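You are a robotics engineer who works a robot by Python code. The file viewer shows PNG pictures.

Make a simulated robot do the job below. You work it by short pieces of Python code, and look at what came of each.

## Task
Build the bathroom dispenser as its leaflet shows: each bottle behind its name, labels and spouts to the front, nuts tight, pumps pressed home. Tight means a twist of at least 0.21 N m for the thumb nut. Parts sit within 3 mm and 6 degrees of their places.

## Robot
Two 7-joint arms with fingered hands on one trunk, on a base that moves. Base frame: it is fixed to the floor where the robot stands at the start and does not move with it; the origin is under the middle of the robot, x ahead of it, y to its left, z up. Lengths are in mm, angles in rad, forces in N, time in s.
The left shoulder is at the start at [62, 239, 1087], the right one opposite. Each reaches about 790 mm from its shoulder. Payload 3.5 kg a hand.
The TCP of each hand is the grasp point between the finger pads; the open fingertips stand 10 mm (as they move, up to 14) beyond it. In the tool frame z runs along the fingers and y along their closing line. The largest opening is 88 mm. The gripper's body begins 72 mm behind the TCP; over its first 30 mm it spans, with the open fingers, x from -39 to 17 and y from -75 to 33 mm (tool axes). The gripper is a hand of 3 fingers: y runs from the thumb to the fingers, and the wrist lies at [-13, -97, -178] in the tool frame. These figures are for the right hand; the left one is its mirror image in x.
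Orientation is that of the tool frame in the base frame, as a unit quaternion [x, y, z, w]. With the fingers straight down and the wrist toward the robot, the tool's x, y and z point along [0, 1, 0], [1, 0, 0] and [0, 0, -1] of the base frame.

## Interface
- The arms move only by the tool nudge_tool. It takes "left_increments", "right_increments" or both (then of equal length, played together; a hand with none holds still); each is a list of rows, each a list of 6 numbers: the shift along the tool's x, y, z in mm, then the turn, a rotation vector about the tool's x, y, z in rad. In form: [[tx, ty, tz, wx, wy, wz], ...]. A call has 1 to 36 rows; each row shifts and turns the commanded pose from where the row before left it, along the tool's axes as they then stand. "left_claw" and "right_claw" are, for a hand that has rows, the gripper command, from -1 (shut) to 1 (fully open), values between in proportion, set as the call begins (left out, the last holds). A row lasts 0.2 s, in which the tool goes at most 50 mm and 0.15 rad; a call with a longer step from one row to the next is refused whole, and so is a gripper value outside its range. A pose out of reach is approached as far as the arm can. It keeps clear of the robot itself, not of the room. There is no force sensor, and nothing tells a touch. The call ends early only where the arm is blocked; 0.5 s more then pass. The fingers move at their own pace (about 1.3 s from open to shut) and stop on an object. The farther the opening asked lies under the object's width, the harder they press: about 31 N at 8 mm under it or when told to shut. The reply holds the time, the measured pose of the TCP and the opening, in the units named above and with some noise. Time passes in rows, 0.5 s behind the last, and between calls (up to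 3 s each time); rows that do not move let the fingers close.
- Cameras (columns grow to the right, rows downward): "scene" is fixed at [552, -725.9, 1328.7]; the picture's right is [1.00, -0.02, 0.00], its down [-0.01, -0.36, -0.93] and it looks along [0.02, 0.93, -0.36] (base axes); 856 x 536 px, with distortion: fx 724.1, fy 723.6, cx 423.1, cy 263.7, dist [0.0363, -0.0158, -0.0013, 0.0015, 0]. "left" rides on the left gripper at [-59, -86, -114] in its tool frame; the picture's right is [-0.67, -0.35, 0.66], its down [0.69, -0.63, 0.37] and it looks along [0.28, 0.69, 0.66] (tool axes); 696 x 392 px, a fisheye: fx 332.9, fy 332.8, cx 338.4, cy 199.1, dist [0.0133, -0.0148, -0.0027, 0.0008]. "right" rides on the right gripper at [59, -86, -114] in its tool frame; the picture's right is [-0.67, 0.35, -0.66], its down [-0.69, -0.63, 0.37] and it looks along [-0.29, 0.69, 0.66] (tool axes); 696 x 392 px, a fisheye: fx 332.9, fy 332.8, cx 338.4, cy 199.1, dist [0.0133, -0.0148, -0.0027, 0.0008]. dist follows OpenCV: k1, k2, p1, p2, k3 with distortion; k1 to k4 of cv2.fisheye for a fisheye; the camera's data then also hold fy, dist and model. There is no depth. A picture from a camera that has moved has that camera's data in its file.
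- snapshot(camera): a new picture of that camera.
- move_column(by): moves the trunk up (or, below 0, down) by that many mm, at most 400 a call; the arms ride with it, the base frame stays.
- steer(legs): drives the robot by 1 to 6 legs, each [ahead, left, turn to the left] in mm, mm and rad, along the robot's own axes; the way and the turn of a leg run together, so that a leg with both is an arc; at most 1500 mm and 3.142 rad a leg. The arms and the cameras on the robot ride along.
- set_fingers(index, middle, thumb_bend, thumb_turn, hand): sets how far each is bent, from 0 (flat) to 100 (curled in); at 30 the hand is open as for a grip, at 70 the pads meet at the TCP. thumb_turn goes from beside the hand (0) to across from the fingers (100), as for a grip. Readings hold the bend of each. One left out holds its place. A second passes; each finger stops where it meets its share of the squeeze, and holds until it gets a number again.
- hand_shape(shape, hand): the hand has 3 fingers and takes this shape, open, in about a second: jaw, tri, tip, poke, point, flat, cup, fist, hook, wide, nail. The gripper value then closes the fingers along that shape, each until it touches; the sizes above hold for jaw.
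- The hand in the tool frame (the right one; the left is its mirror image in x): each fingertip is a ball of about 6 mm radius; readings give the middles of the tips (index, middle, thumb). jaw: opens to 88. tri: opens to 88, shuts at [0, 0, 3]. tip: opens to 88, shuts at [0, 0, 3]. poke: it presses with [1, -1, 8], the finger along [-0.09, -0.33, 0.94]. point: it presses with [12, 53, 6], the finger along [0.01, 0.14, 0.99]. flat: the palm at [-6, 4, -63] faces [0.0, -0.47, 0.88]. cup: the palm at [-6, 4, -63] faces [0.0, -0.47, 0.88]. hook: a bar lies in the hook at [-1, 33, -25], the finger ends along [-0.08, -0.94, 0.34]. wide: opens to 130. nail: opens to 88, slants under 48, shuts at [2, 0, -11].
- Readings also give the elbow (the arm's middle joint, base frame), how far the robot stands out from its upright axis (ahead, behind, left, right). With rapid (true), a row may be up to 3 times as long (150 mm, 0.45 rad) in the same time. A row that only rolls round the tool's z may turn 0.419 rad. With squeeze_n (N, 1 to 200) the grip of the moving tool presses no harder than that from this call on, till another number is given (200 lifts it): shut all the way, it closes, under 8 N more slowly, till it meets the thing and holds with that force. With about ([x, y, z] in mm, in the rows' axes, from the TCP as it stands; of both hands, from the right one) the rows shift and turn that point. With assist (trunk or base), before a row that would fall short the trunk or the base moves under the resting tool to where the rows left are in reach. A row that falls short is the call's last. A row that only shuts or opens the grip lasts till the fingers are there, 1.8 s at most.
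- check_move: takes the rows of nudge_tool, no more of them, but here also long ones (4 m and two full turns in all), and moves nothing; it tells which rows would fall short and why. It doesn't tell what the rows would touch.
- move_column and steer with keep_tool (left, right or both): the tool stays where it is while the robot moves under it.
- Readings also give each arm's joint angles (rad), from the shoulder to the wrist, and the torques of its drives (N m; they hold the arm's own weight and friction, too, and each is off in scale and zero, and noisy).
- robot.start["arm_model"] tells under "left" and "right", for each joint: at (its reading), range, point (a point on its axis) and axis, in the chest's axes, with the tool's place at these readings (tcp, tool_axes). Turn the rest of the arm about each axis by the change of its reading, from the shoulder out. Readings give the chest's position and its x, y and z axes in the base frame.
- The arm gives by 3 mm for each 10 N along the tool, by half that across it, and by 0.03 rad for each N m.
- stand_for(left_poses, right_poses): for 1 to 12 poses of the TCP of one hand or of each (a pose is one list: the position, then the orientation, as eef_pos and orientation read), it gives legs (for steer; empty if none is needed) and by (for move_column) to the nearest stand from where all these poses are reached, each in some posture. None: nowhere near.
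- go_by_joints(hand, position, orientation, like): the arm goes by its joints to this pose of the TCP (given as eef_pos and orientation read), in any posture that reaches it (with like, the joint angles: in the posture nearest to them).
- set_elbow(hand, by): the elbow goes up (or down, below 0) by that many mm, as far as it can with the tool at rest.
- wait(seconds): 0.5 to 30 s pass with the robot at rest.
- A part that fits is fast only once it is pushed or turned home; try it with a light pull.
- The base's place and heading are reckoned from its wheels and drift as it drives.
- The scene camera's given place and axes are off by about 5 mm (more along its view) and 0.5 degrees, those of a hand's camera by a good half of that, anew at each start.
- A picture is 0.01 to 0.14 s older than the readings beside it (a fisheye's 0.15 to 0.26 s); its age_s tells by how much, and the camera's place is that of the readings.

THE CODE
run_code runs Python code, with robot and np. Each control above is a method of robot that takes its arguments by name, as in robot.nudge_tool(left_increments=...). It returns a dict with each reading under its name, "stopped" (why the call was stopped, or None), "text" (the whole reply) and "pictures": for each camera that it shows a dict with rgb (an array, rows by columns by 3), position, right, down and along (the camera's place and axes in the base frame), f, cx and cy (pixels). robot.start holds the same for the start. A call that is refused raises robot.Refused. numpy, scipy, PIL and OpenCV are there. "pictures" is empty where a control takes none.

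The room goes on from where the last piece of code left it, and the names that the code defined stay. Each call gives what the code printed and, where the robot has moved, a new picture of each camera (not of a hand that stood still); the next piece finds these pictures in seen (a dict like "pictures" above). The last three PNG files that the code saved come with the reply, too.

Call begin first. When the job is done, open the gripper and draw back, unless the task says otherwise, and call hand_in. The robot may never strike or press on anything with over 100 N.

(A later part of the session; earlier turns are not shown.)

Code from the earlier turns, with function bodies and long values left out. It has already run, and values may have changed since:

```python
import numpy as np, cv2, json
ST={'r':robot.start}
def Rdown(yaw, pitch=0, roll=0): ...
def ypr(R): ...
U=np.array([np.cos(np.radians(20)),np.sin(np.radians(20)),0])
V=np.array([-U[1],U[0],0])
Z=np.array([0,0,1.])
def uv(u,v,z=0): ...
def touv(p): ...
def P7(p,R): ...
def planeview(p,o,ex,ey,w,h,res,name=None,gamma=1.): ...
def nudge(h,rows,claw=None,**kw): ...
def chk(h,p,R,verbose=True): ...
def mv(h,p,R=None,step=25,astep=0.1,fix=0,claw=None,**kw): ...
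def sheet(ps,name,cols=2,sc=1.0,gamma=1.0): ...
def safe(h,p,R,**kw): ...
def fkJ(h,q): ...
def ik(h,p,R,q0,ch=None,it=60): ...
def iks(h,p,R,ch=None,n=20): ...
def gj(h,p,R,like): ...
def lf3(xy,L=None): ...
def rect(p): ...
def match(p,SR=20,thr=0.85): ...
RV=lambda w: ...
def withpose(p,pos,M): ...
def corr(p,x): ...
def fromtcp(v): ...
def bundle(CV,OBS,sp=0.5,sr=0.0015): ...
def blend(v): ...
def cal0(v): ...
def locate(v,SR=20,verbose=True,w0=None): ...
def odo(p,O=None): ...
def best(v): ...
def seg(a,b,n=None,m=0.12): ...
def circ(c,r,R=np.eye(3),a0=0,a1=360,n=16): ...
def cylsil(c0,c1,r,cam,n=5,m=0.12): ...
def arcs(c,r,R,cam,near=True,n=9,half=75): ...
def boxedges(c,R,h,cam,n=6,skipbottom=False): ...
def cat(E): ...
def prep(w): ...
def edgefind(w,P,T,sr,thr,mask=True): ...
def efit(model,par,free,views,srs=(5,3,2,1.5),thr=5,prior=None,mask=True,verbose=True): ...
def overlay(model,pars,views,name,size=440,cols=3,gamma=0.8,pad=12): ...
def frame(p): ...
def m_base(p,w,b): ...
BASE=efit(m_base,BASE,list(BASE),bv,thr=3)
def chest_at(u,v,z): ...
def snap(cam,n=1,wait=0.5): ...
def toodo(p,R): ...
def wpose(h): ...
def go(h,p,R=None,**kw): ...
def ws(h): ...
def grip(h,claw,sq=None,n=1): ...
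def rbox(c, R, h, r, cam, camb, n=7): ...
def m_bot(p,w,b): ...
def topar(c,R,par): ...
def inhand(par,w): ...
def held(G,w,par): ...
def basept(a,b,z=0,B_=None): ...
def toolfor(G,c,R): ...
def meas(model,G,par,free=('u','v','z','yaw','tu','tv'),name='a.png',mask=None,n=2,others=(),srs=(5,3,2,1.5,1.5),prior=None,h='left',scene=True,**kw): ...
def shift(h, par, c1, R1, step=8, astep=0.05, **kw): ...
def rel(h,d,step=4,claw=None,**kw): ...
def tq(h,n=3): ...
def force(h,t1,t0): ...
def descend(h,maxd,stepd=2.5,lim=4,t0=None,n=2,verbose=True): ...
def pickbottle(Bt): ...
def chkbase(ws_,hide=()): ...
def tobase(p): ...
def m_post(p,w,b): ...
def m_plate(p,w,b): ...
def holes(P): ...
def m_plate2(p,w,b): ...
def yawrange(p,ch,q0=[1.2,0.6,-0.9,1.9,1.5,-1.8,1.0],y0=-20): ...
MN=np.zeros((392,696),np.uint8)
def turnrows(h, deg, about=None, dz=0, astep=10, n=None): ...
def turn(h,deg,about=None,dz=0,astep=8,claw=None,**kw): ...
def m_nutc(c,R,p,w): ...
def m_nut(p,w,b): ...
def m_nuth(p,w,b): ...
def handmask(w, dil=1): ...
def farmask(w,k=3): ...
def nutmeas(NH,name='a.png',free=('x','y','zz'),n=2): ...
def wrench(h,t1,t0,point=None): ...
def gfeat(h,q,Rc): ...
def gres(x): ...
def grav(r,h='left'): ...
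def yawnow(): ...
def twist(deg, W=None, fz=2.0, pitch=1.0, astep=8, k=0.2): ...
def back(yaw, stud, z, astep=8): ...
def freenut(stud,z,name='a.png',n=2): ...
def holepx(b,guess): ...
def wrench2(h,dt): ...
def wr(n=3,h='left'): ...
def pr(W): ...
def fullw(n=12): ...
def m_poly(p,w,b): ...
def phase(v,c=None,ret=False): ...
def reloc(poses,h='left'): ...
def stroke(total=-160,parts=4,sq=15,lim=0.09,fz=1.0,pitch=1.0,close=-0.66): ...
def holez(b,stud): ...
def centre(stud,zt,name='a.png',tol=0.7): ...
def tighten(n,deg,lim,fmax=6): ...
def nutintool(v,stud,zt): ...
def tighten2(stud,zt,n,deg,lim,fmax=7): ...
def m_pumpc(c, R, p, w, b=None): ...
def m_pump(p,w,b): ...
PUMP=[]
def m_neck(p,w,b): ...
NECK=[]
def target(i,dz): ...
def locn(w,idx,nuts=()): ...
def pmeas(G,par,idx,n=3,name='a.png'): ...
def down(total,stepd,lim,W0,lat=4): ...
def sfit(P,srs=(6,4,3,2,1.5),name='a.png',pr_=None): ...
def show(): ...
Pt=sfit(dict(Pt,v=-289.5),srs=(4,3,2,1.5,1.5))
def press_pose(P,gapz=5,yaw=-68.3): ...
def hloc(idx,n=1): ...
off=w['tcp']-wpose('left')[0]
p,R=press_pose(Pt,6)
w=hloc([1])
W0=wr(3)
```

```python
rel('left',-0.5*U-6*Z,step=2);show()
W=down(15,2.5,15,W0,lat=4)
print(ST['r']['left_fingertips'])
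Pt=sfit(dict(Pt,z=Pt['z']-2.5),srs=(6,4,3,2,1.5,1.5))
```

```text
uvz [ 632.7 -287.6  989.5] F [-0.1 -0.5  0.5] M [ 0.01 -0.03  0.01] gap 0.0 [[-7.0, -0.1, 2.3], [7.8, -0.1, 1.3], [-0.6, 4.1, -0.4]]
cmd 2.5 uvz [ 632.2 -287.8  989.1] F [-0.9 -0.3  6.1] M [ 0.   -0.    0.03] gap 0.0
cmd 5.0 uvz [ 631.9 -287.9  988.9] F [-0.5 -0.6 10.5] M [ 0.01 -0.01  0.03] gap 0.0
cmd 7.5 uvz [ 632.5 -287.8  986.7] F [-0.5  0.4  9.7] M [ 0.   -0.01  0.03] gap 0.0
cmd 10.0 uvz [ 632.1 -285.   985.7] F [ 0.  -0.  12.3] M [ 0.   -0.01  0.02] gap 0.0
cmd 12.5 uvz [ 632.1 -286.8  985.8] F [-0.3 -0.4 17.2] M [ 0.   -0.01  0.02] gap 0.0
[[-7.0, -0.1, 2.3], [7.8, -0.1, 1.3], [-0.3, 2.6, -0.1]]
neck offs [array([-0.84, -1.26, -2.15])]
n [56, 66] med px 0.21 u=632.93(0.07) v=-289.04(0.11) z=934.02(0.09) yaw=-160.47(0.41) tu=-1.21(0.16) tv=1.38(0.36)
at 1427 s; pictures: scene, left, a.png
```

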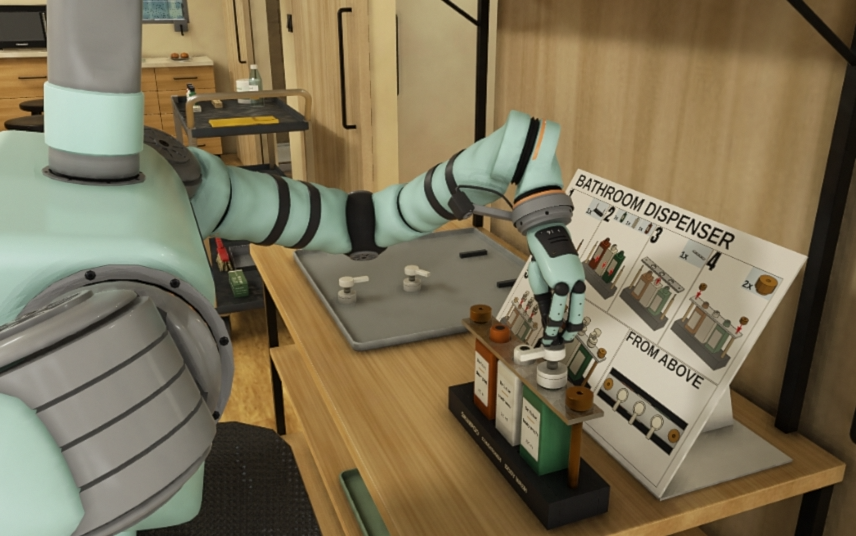

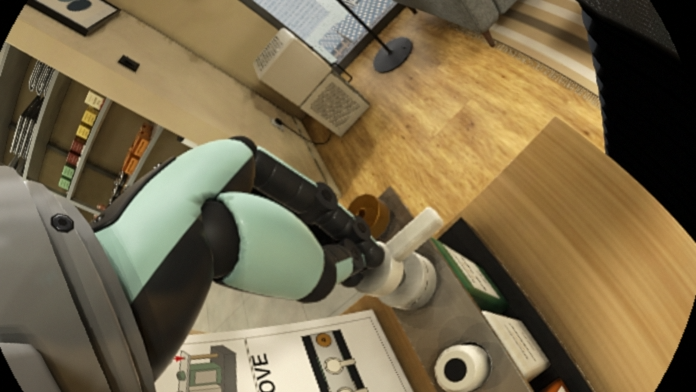

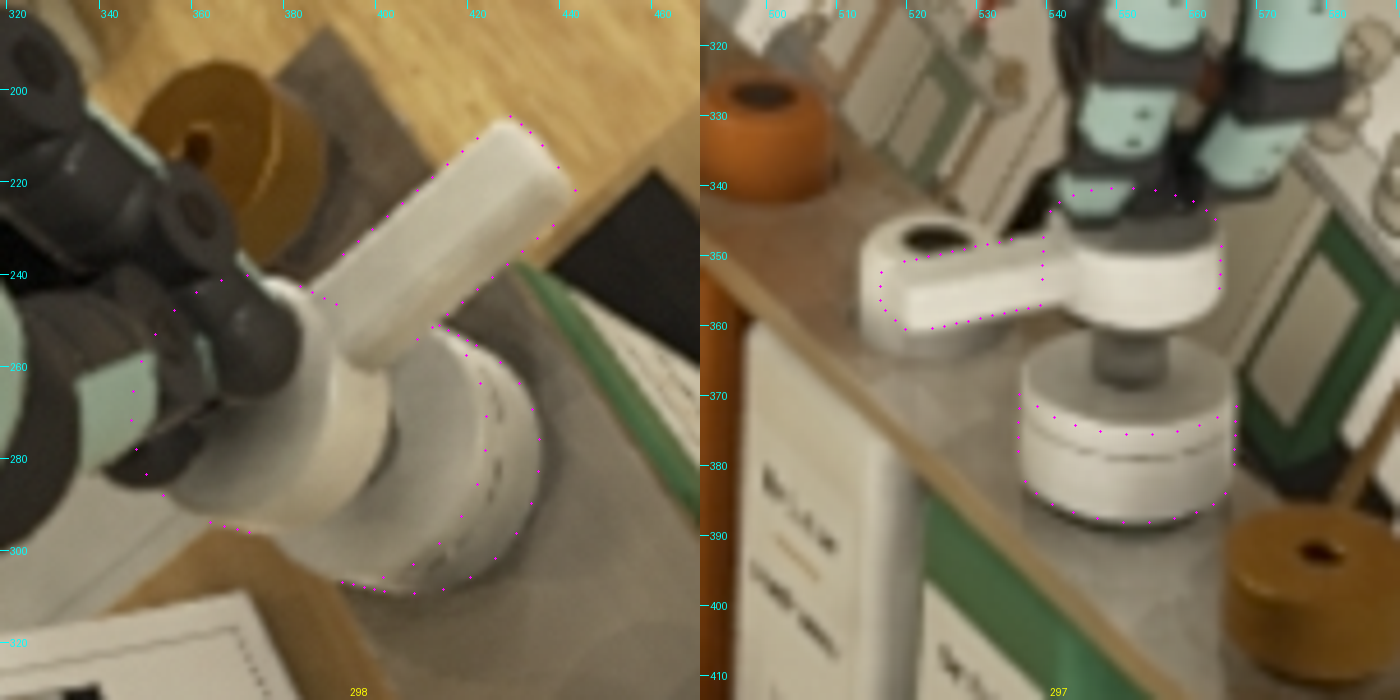

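```python
W=down(7.5,2.5,26,W0,lat=4)
Pt=sfit(Pt,srs=(4,3,2,1.5,1.5))
rel('left',25*Z,step=4);show()
Pt=sfit(Pt,srs=(4,3,2,1.5,1.5))
```

```text
cmd 2.5 uvz [ 631.6 -286.7  985.5] F [ 1.4 -1.6 22.2] M [ 0.   -0.01 -0.02] gap 0.0
cmd 5.0 uvz [ 631.7 -287.   985.3] F [ 1.4 -1.5 26.4] M [ 0.   -0.01  0.  ] gap 0.0
neck offs [array([-0.33, -1.66, -1.74])]
n [53, 66] med px 0.19 u=632.87(0.08) v=-289.10(0.11) z=933.76(0.09) yaw=-159.94(0.34) tu=-1.45(0.16) tv=1.96(0.32)
uvz [ 633.6 -286.4  999.5] F [-0.1  0.6  0.6] M [-0.01  0.01  0.02] gap 0.0 [[-6.6, -0.6, 2.5], [7.8, -0.1, 1.3], [-0.1, 3.8, 0.6]]
neck offs [array([-0.89, -1.13, -0.63])]
n [60, 71] med px 0.20 u=632.61(0.08) v=-289.03(0.12) z=934.30(0.09) yaw=-160.52(0.31) tu=-0.45(0.18) tv=0.35(0.32)
at 1435 s; pictures: scene, left, a.png
```

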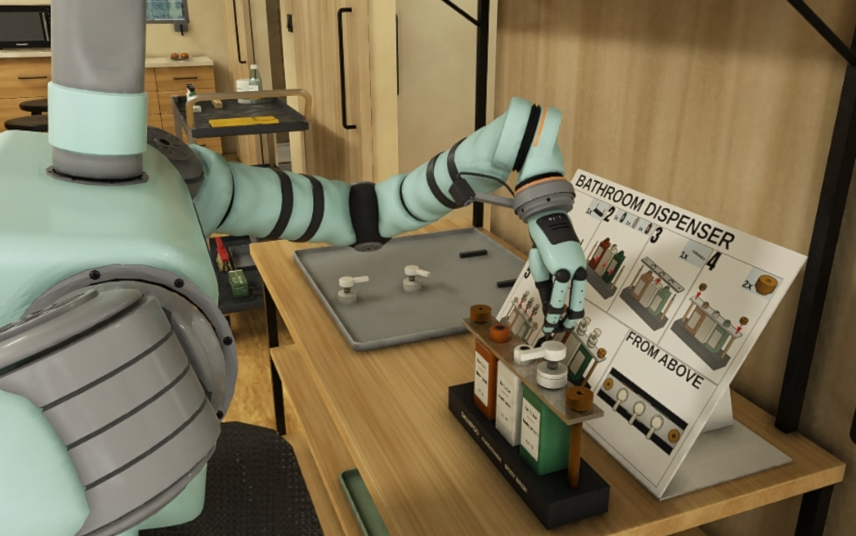

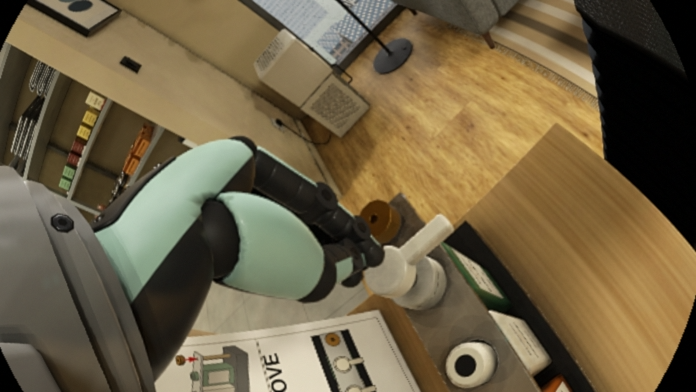

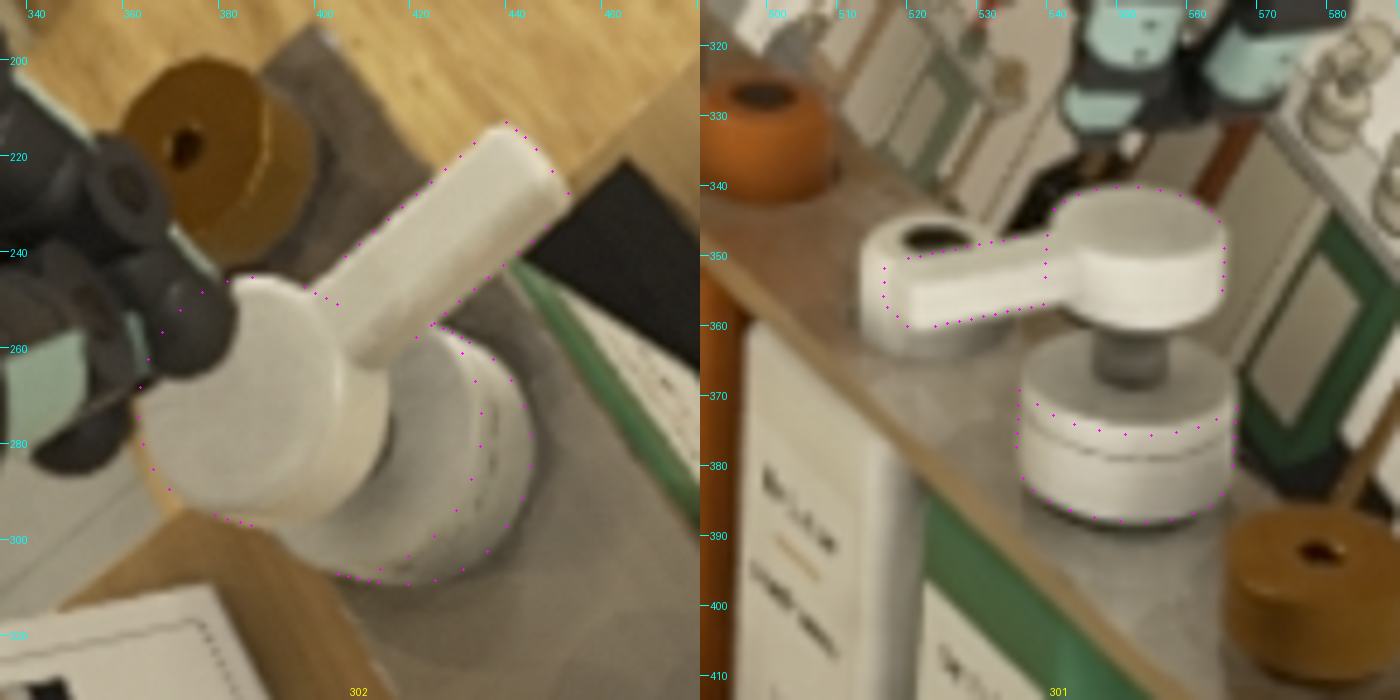

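```python
SEAT={2:dict(Pt)}
print(go('left',uv(625,-280,1040),Rdown(-68),step=15));grip('left',0.05,sq=15)
print(go('left',uv(620,-270,1040),Rdown(-25),astep=0.12))
print(go('left',uv(620,-250,1040),Rdown(20),astep=0.12));ws('left')
v=snap('left',2);w=best(v);w['mask']=MN;print(w['n']);s=best(snap('scene',2))
SEAT[2]=efit(m_pump,SEAT[2],['u','v','z','yaw','tu','tv'],[w,s],srs=(4,3,2,1.5,1.5),prior=dict(u=2,v=2,z=2,yaw=3,tu=2,tv=2));overlay(m_pump,SEAT[2],[w,s],'b.png',cols=2,size=600,pad=25)
print(go('left',uv(610,-50,1040),Rdown(30)));ws('left')
print(go('left',uv(650,200,1000),Rdown(45)));ws('left')
B=PUMP[1]
print(go('left',uv(B['u']-3,B['v'],900),Rdown(51)));ws('left')
v2=snap('left',2);w2=best(v2);w2['mask']=MN
Pb=efit(m_pump,B,['u','v','yaw'],[w2],srs=(6,4,3,2,1.5));overlay(m_pump,Pb,[w2],'a.png',size=600,pad=40,cols=1)
```

```text
True
gap 44.5 bend [49.0, 49.0, 50.0, 100.0] tips [[-7.9, 29.1, 4.3], [6.8, 29.0, 3.9], [0.0, -30.1, 3.5]]
True
True
left uvz [ 620.04 -251.9  1040.05] ypr [19.9 -0.   0. ] gap 45.0 q [ 1.73  0.84 -1.12  2.17  1.87 -2.11  2.36] elbow [ 528.   55. 1191.]
83
n [65, 70] med px 0.16 u=632.64(0.13) v=-289.05(0.09) z=934.27(0.10) yaw=-159.10(0.17) tu=-0.05(0.21) tv=0.82(0.19)
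True
left uvz [ 609.97  -49.68 1038.75] ypr [29.79  0.1   0.06] gap 45.0 q [ 1.37  1.52 -0.85  2.39  1.82 -1.84  1.97] elbow [ 387.  207. 1187.]
True
left uvz [ 648.32  201.49 1000.45] ypr [45.17 -0.09  0.21] gap 45.0 q [ 0.96  1.93 -0.89  1.91  1.64 -1.1   1.25] elbow [ 274.  228. 1225.]
True
left uvz [680.85 292.35 898.45] ypr [51.05 -0.18 -0.18] gap 45.0 q [ 0.83  1.71 -0.98  1.51  1.49 -0.86  1.08] elbow [ 316.  235. 1165.]
n [67] med px 0.16 u=682.06(0.05) v=293.33(0.08) yaw=-38.65(0.18)
at 1452 s; pictures: scene, left, b.png, a.png
```

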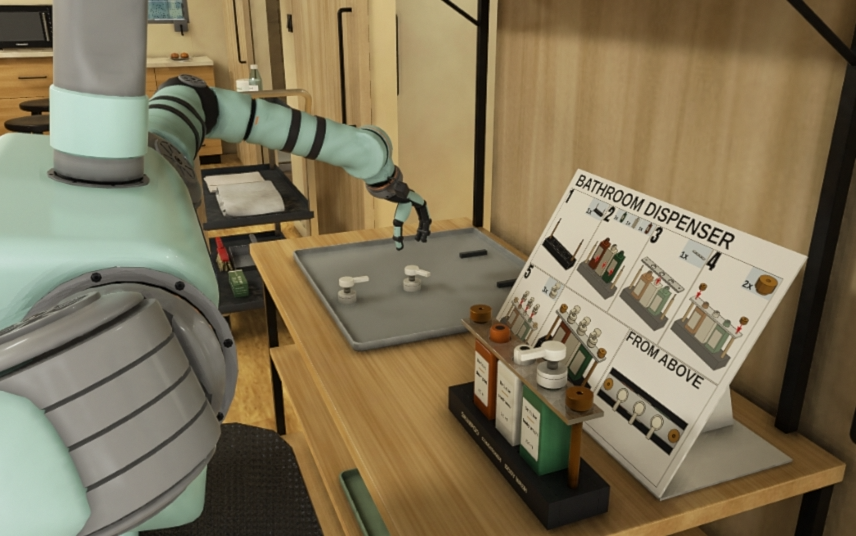

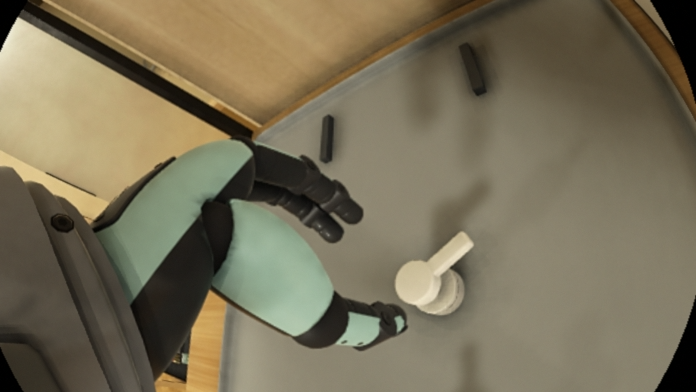

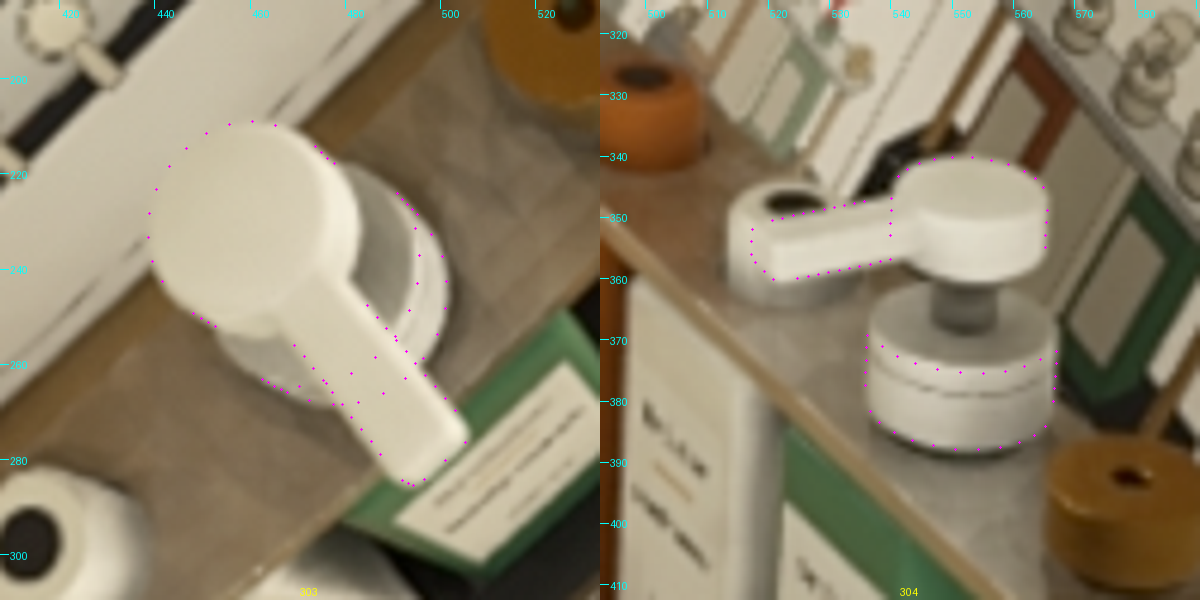

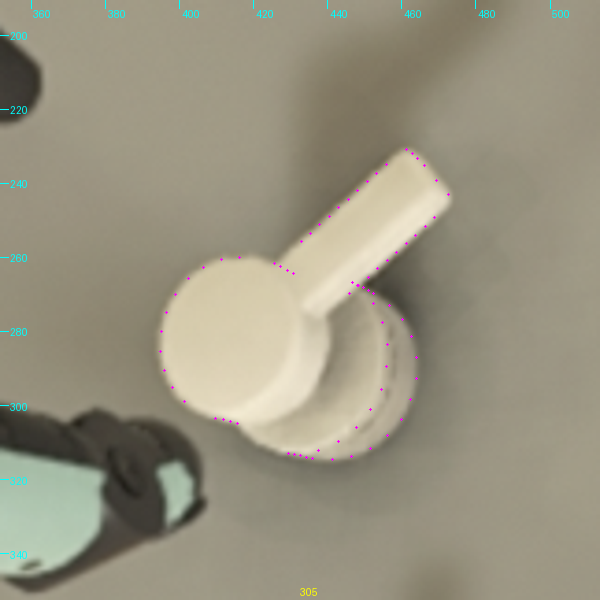

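```python
def approach(P):
    print(go('left',uv(P['u'],P['v'],865),Rdown(P['yaw']+90),step=10))
    w=best(snap('left',2));w['mask']=MN
    P=efit(m_pump,P,['u','v','yaw','z'],[w],srs=(5,3,2,1.5),prior=dict(z=0.7));g=inhand(P,w)[0];print(g.round(2))
    assert abs(g[0])<4 and abs(g[1])<4
    d=g-np.array([0.6,0,39.0]);nudge('left',[list(d/4)+[0,0,0]]*4);ws('left')
    w=best(snap('left',2));w['mask']=MN
    P=efit(m_pump,P,['u','v','yaw','z'],[w],srs=(5,3,2,1.5),prior=dict(z=0.7));g=inhand(P,w)[0];print(g.round(2))
    overlay(m_pump,P,[w],'a.png',size=600,pad=60,cols=1)
    return P,g
Pb,g=approach(Pb)
```

```text
True
n [62] med px 0.10 u=682.66(0.09) v=294.30(0.16) yaw=-38.76(0.15) z=803.31(0.28)
[ 1.01  1.08 61.99]
left uvz [682.29 295.12 843.25] ypr [51.52 -0.14 -0.29] gap 45.0 q [ 0.77  1.61 -1.01  1.45  1.36 -0.77  1.13] elbow [ 329.  233. 1137.]
n [53] med px 0.11 u=681.89(0.11) v=294.00(0.15) yaw=-38.72(0.15) z=803.53(0.23)
[-0.42 -0.67 39.83]
at 1456 s; pictures: scene, left, a.png
```

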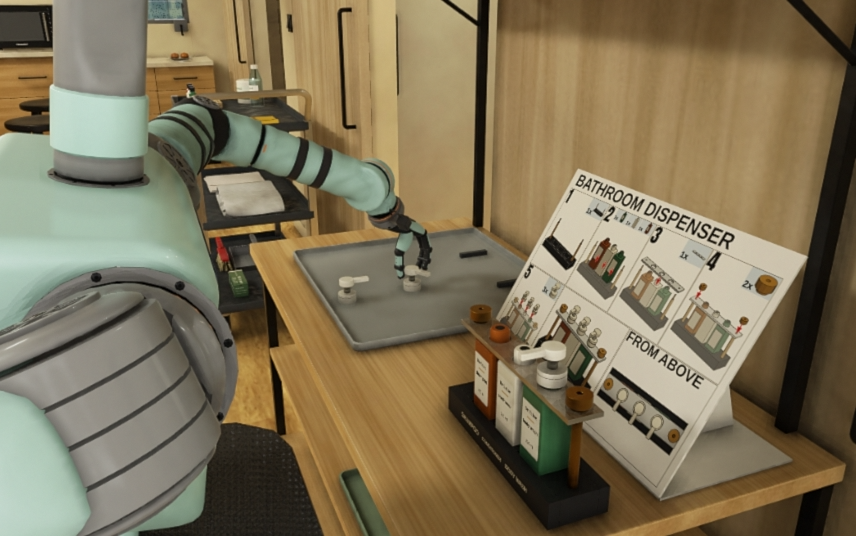

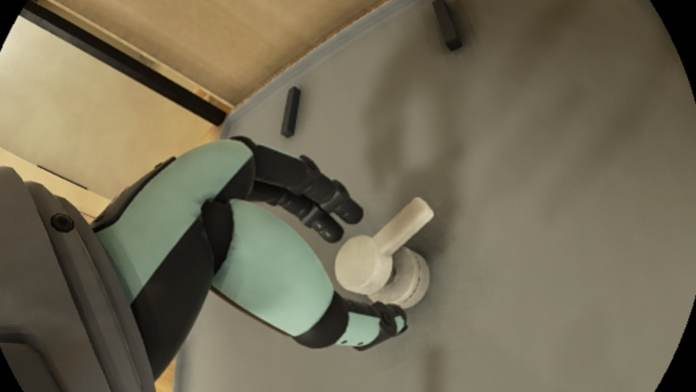

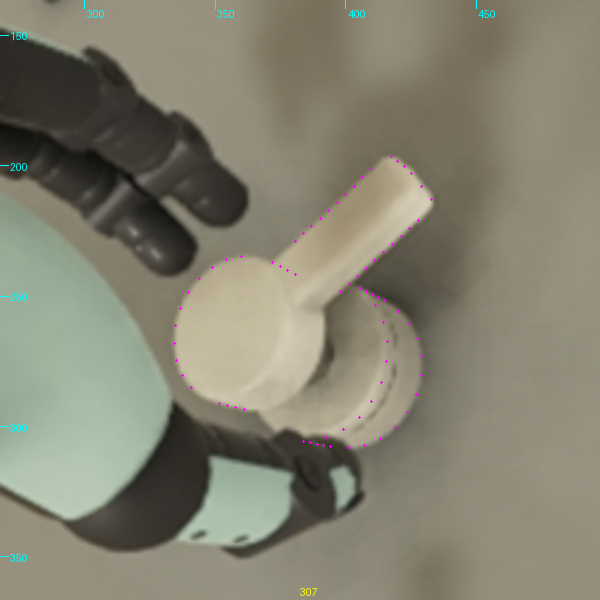

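```python
def take(P,g):
    nudge('left',[[g[0]-0.4,g[1]+0.3,g[2]-39.0,0,0,0]])
    grip('left',-0.7,sq=15,n=2)
    w=best(snap('left',2));w['mask']=MN
    P=efit(m_pump,dict(P,tu=0,tv=0),['u','v','yaw','z','tu','tv'],[w],srs=(5,3,2,1.5),prior=dict(z=0.7,tu=3,tv=3));G=inhand(P,w);print(G[0].round(2))
    assert ST['r']['left_finger_gap']>16
    rel('left',[0,0,40],step=6);ws('left')
    P,G,vw=meas(m_pump,G,P,mask=MN,scene=False);print(G[0].round(2),G[1].round(3),ST['r']['left_fingertips'])
    return P,G
PP,G=take(Pb,g)
```

```text
gap 19.2 bend [63.0, 62.0, 60.0, 100.0] tips [[-7.2, 14.5, 3.7], [6.2, 14.5, 3.0], [0.1, -17.0, 2.0]]
n [54] med px 0.10 u=682.62(0.10) v=295.36(0.16) yaw=-39.14(0.29) z=803.98(0.30) tu=-0.01(0.30) tv=0.04(0.26)
[ 1.11 -0.96 38.97]
left uvz [683.62 295.28 882.75] ypr [51.52 -0.03 -0.25] gap 18.9 q [ 0.81  1.67 -0.98  1.49  1.45 -0.84  1.1 ] elbow [ 320.  236. 1159.]
loc n [0] true-read [0. 0. 0.]
n [48] med px 0.11 u=681.56(0.10) v=295.10(0.16) z=844.30(0.32) yaw=-39.15(0.31) tu=-0.07(0.33) tv=0.23(0.25)
pred {'u': np.float64(682.18), 'v': np.float64(295.47), 'z': np.float64(843.63), 'yaw': np.float64(-39.14), 'tu': np.float64(-0.01), 'tv': np.float64(0.04)}
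[ 1.11 -1.68 38.3 ] [[-1.    -0.012 -0.001]
 [-0.012  1.    -0.001]
 [ 0.001 -0.001 -1.   ]] [[-7.2, 14.5, 3.7], [8.5, 14.7, 3.3], [0.1, -17.0, 2.0]]
at 1462 s; pictures: scene, left, a.png
```

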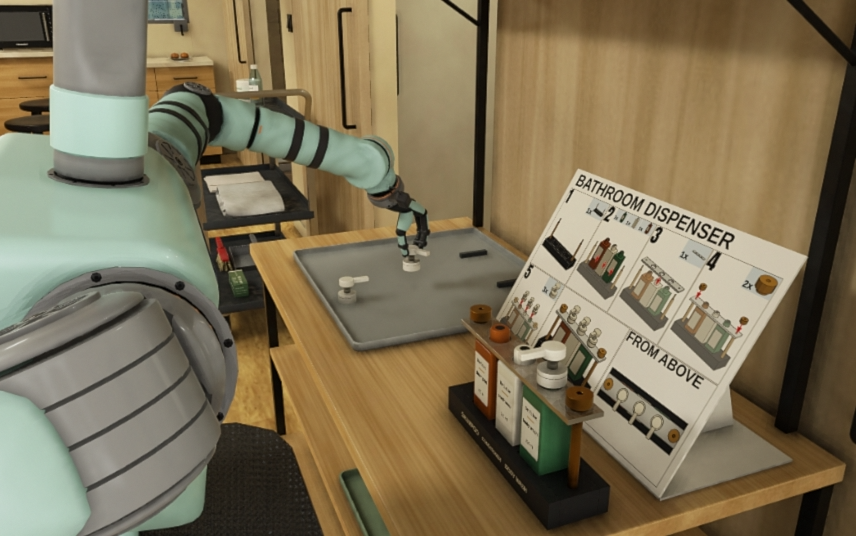

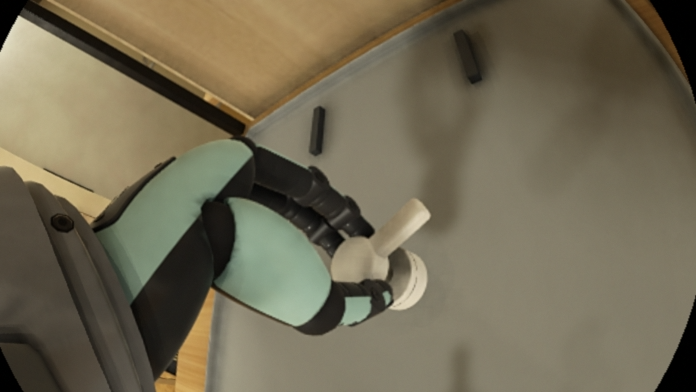

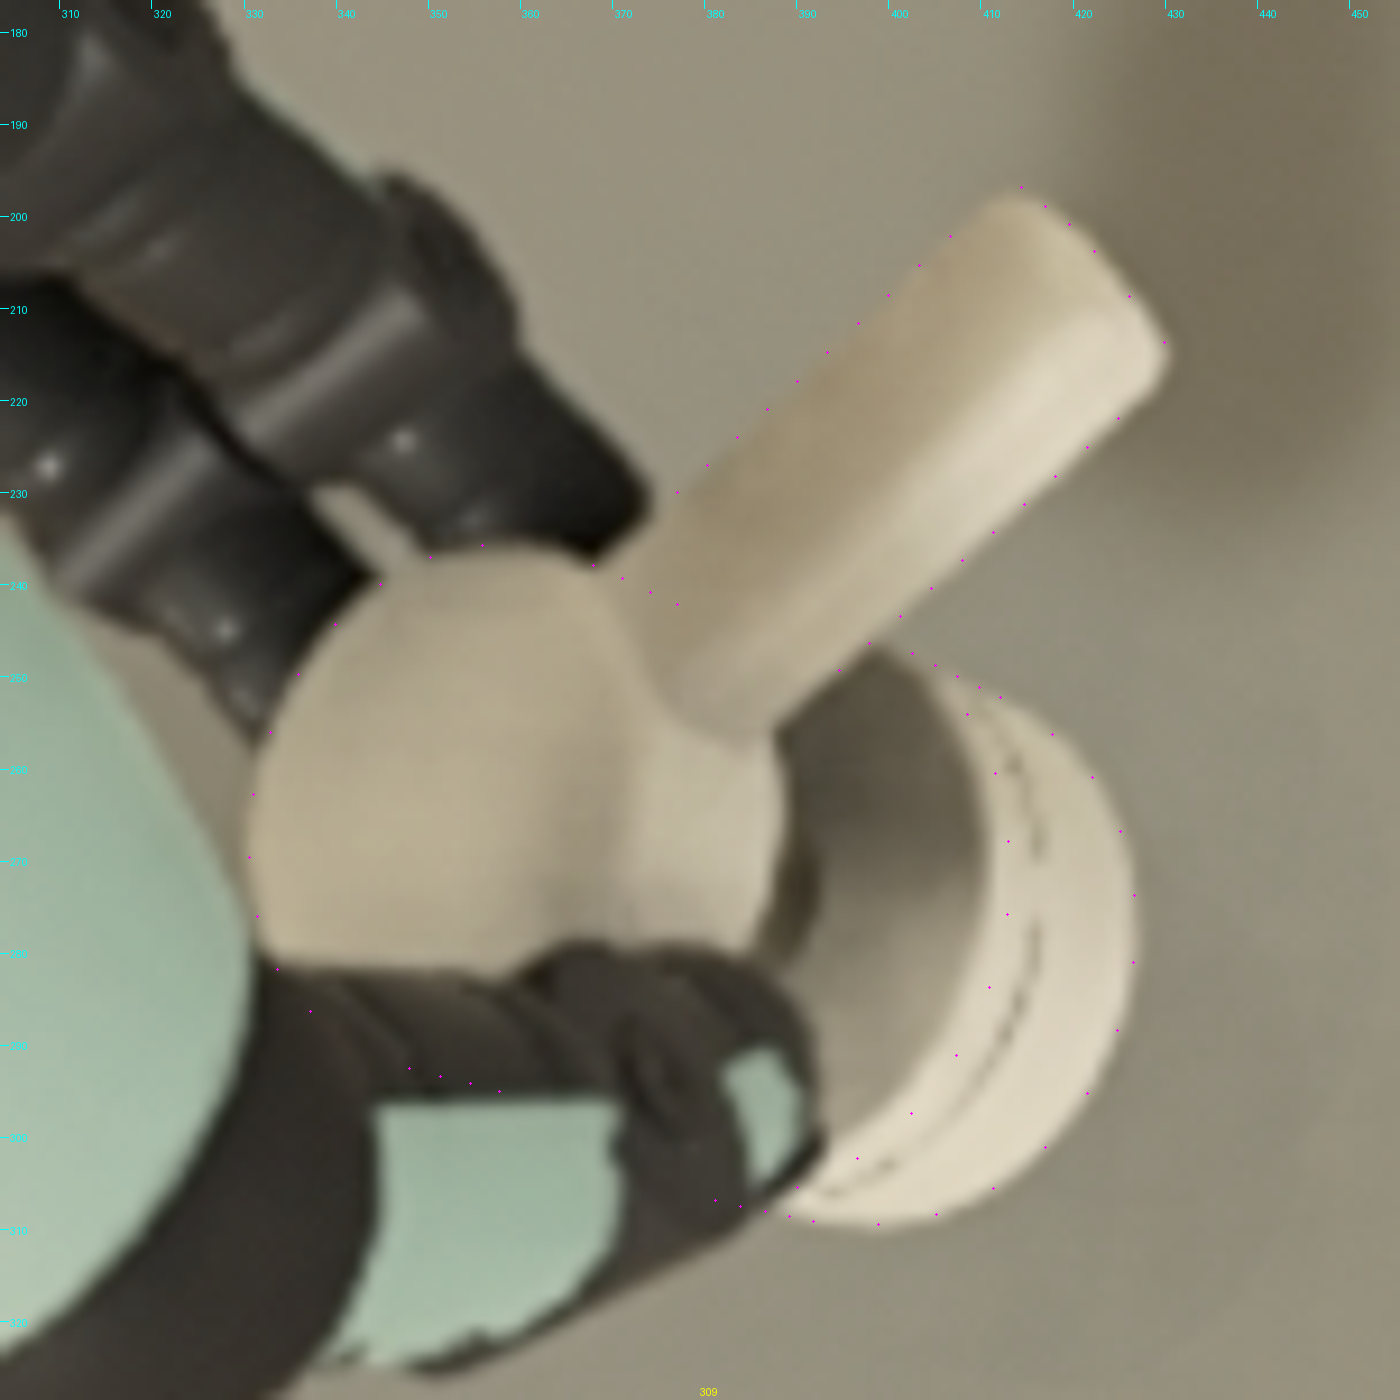

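```python
print(go('left',uv(660,230,1035),Rdown(45),step=25));ws('left')
print(go('left',uv(625,-80,1040),Rdown(25),step=25));ws('left')
print(go('left',uv(631,-225,1035),Rdown(20),step=25));ws('left')
PP,G,vw=pmeas(G,PP,[],name='b.png')
p,R=toolfor(G,*target(1,45));print(touv(p),ypr(R))
print(go('left',p,Rdown(-25),astep=0.1));ws('left')
print(go('left',p,R,astep=0.1));ws('left')
PP,G,vw=pmeas(G,PP,[0,1])
```

```text
True
left uvz [ 660.38  228.71 1034.05] ypr [45.02  0.53  0.22] gap 18.5 q [ 0.96  1.93 -0.82  1.78  1.76 -1.15  1.09] elbow [ 277.  231. 1227.]
True
left uvz [ 623.12  -80.14 1041.25] ypr [24.95 -0.41  0.01] gap 18.4 q [ 1.36  1.38 -0.84  2.33  1.8  -1.89  1.94] elbow [ 418.  190. 1174.]
True
left uvz [ 627.75 -225.54 1035.45] ypr [20.06  0.23 -0.12] gap 17.9 q [ 1.66  0.91 -1.1   2.19  1.8  -2.07  2.27] elbow [ 520.   77. 1184.]
n [52, 71] med px 0.21 u=627.90(0.11) v=-223.48(0.08) z=995.80(0.13) yaw=-72.10(0.29) tu=0.89(0.28) tv=-1.27(0.15)
G [ 2.37 -0.97 39.26] tips [[-7.6, 13.7, 2.7], [8.5, 14.7, 3.3], [1.4, -15.5, 2.2]] 17.8
[ 629.499 -231.493 1029.625] [-66.241   0.999  -1.383]
True
left uvz [ 633.04 -230.88 1028.75] ypr [-25.22   0.18   0.29] gap 17.8 q [ 1.31  0.91 -0.72  2.12  1.76 -1.7   1.11] elbow [ 500.  106. 1097.]
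True
left uvz [ 629.2  -232.35 1029.65] ypr [-66.38   1.13  -1.88] gap 17.8 q [ 1.24  0.8  -0.59  1.85  2.21 -1.76  0.24] elbow [ 509.   88. 1069.]
neck offs [array([-1.33, -1.23, -0.18]), array([-1.61, -1.02,  0.06])]
n [48, 70] med px 0.19 u=629.16(0.08) v=-232.87(0.11) z=991.22(0.07) yaw=-160.39(0.25) tu=0.38(0.16) tv=-0.15(0.27)
G [ 2.53 -1.18 38.3 ] tips [[-7.6, 13.7, 2.7], [8.5, 14.7, 3.3], [1.4, -15.5, 2.2]] 17.8
at 1479 s; pictures: scene, left, b.png, a.png
```

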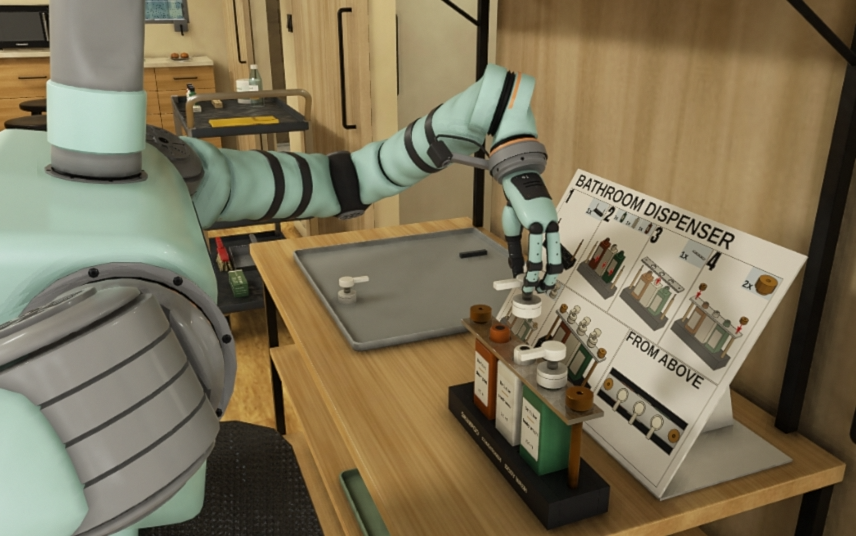

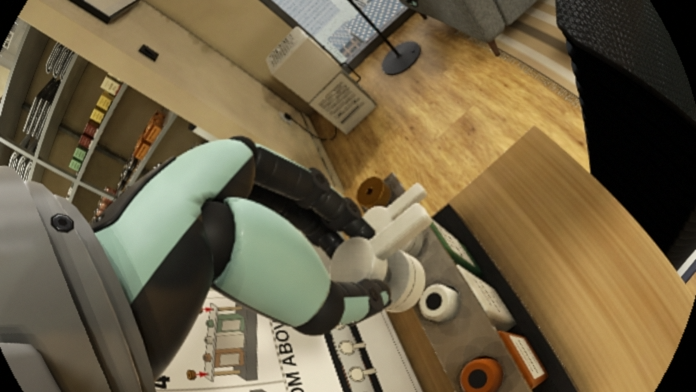

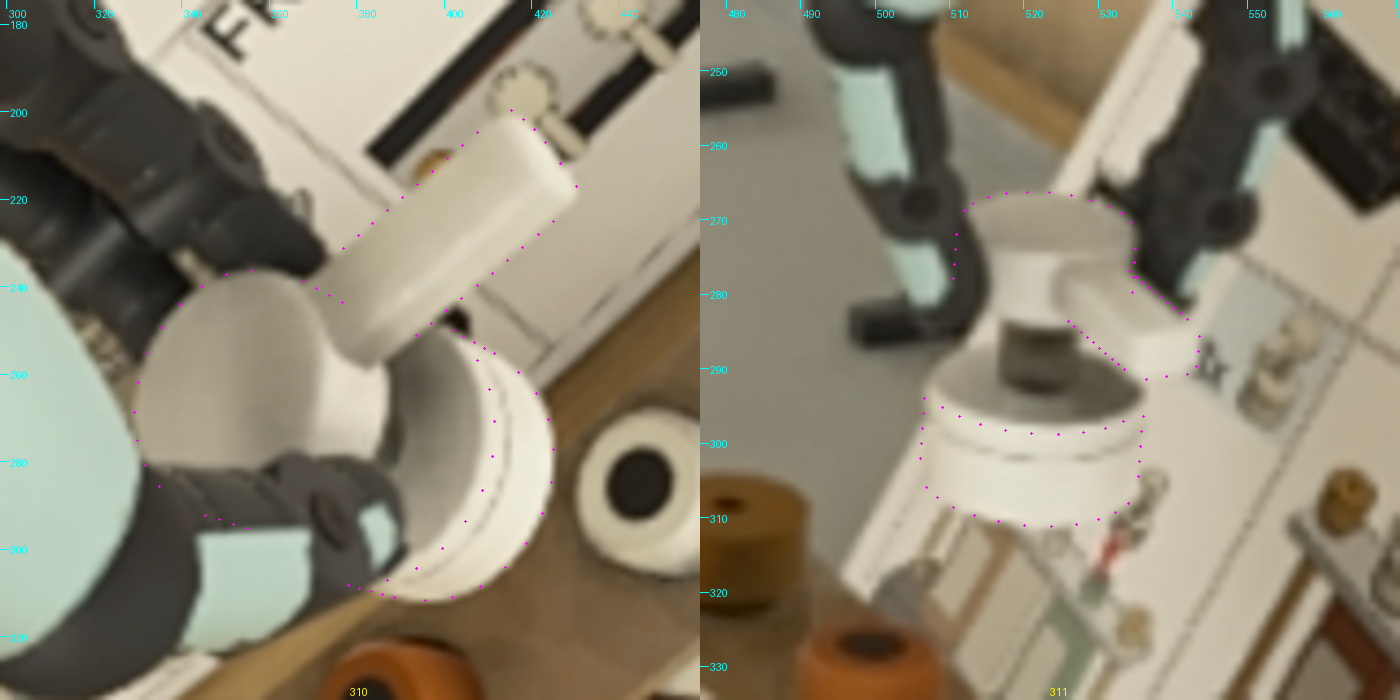

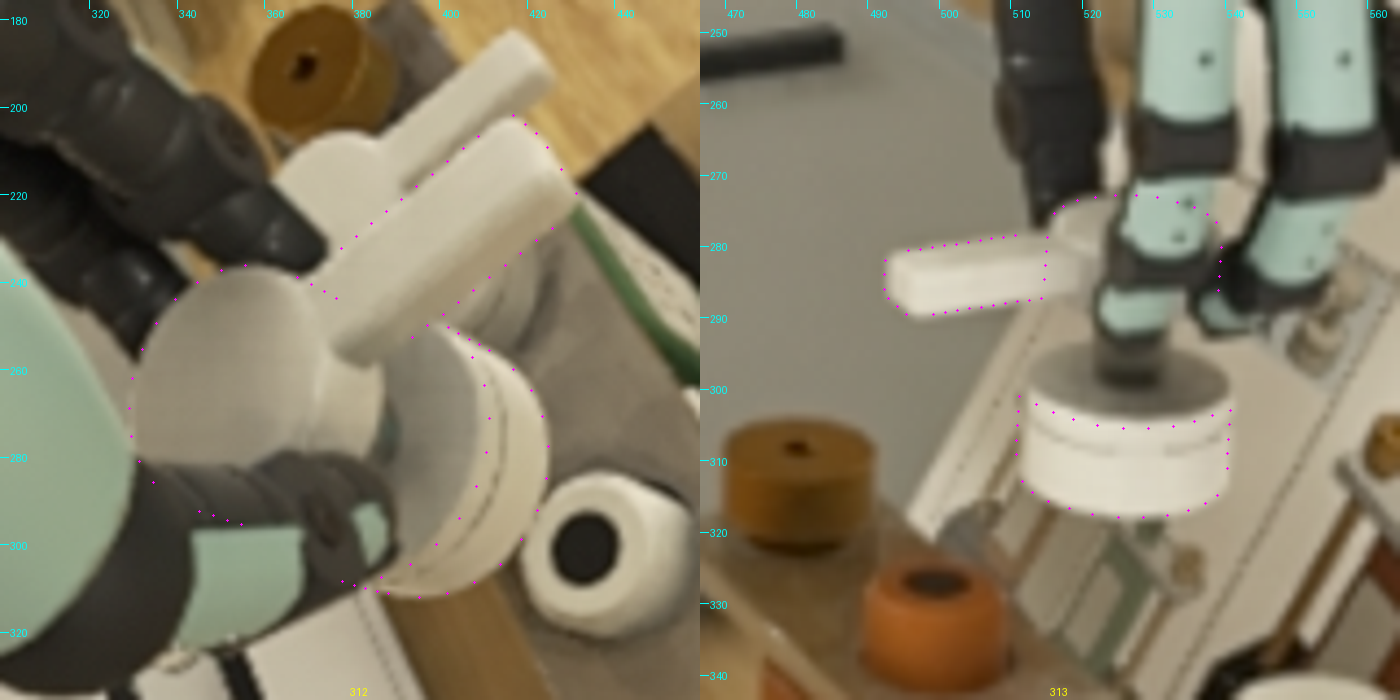

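```python
SFy=BASE['yaw']+180-0.7
shift('left',PP,*target(1,6))
PP,G,vw=pmeas(G,PP,[0]);print(NECK[1])
W0=wr(3);pr(W0)
```

```text
asked [  1.47   1.85 -39.92] got [ -0.49   1.56 -40.6 ]
neck offs [array([-0.2 , -0.87, -0.13])]
n [53, 72] med px 0.27 u=630.82(0.07) v=-230.73(0.11) z=950.68(0.13) yaw=-155.85(0.33) tu=-1.63(0.24) tv=0.51(0.29)
G [ 3.4  -1.45 38.25] tips [[-6.4, 13.3, 3.9], [7.9, 15.3, 2.8], [1.0, -16.9, 1.7]] 17.5
{'u': 630.9022806775895, 'v': -231.11396700607176, 'z': 945.3034650486555, 'yaw': 0, 'rh': 5.64185554846137, 'r': 12.06863230557264}
yaw -65.2 [ 628.7 -230.8  989.2] F [-0.1 -0.  -0.1] M [-0.002 -0.01   0.006] t7 0.001 gap 17.5
at 1485 s; pictures: scene, left, a.png
```

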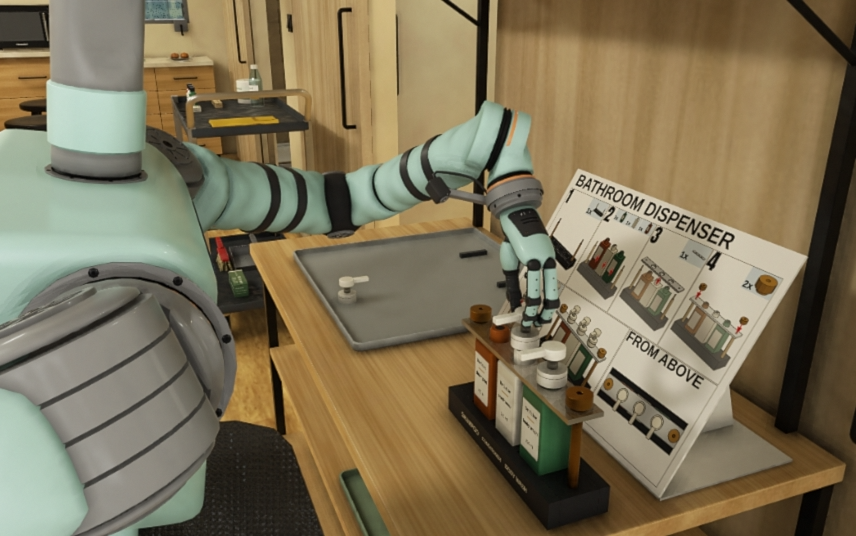

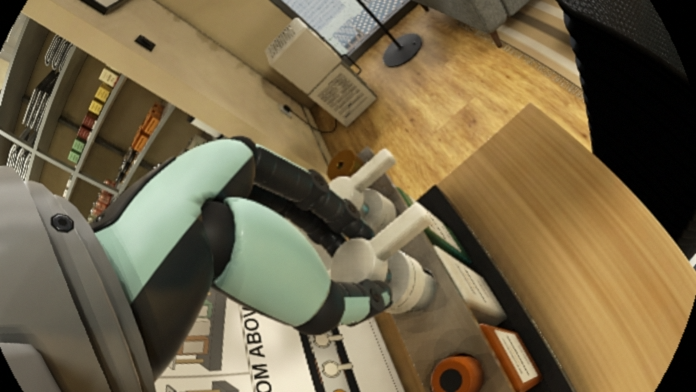

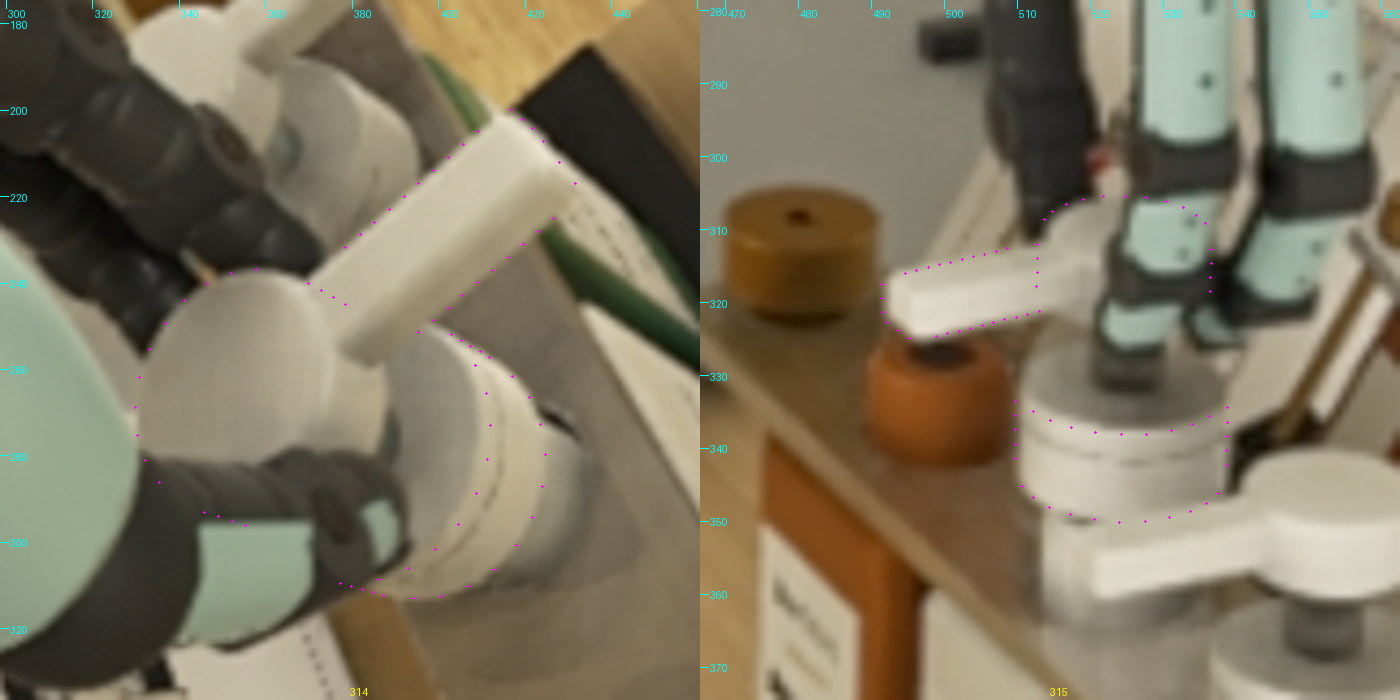

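```python
shift('left',PP,*target(1,3))
PP,G,vw=pmeas(G,PP,[0])
```

```text
asked [ 1.16 -0.66 -2.33] got [ 1.74 -1.06 -0.9 ]
neck offs [array([ 0.15, -0.75, -1.78])]
n [52, 70] med px 0.20 u=631.54(0.08) v=-230.80(0.11) z=948.52(0.09) yaw=-160.75(0.26) tu=0.74(0.17) tv=-0.01(0.26)
G [ 2.99 -2.   37.94] tips [[-7.5, 13.6, 4.6], [6.6, 16.1, 2.3], [1.0, -16.9, 1.7]] 17.6
at 1489 s; pictures: scene, left, a.png
```

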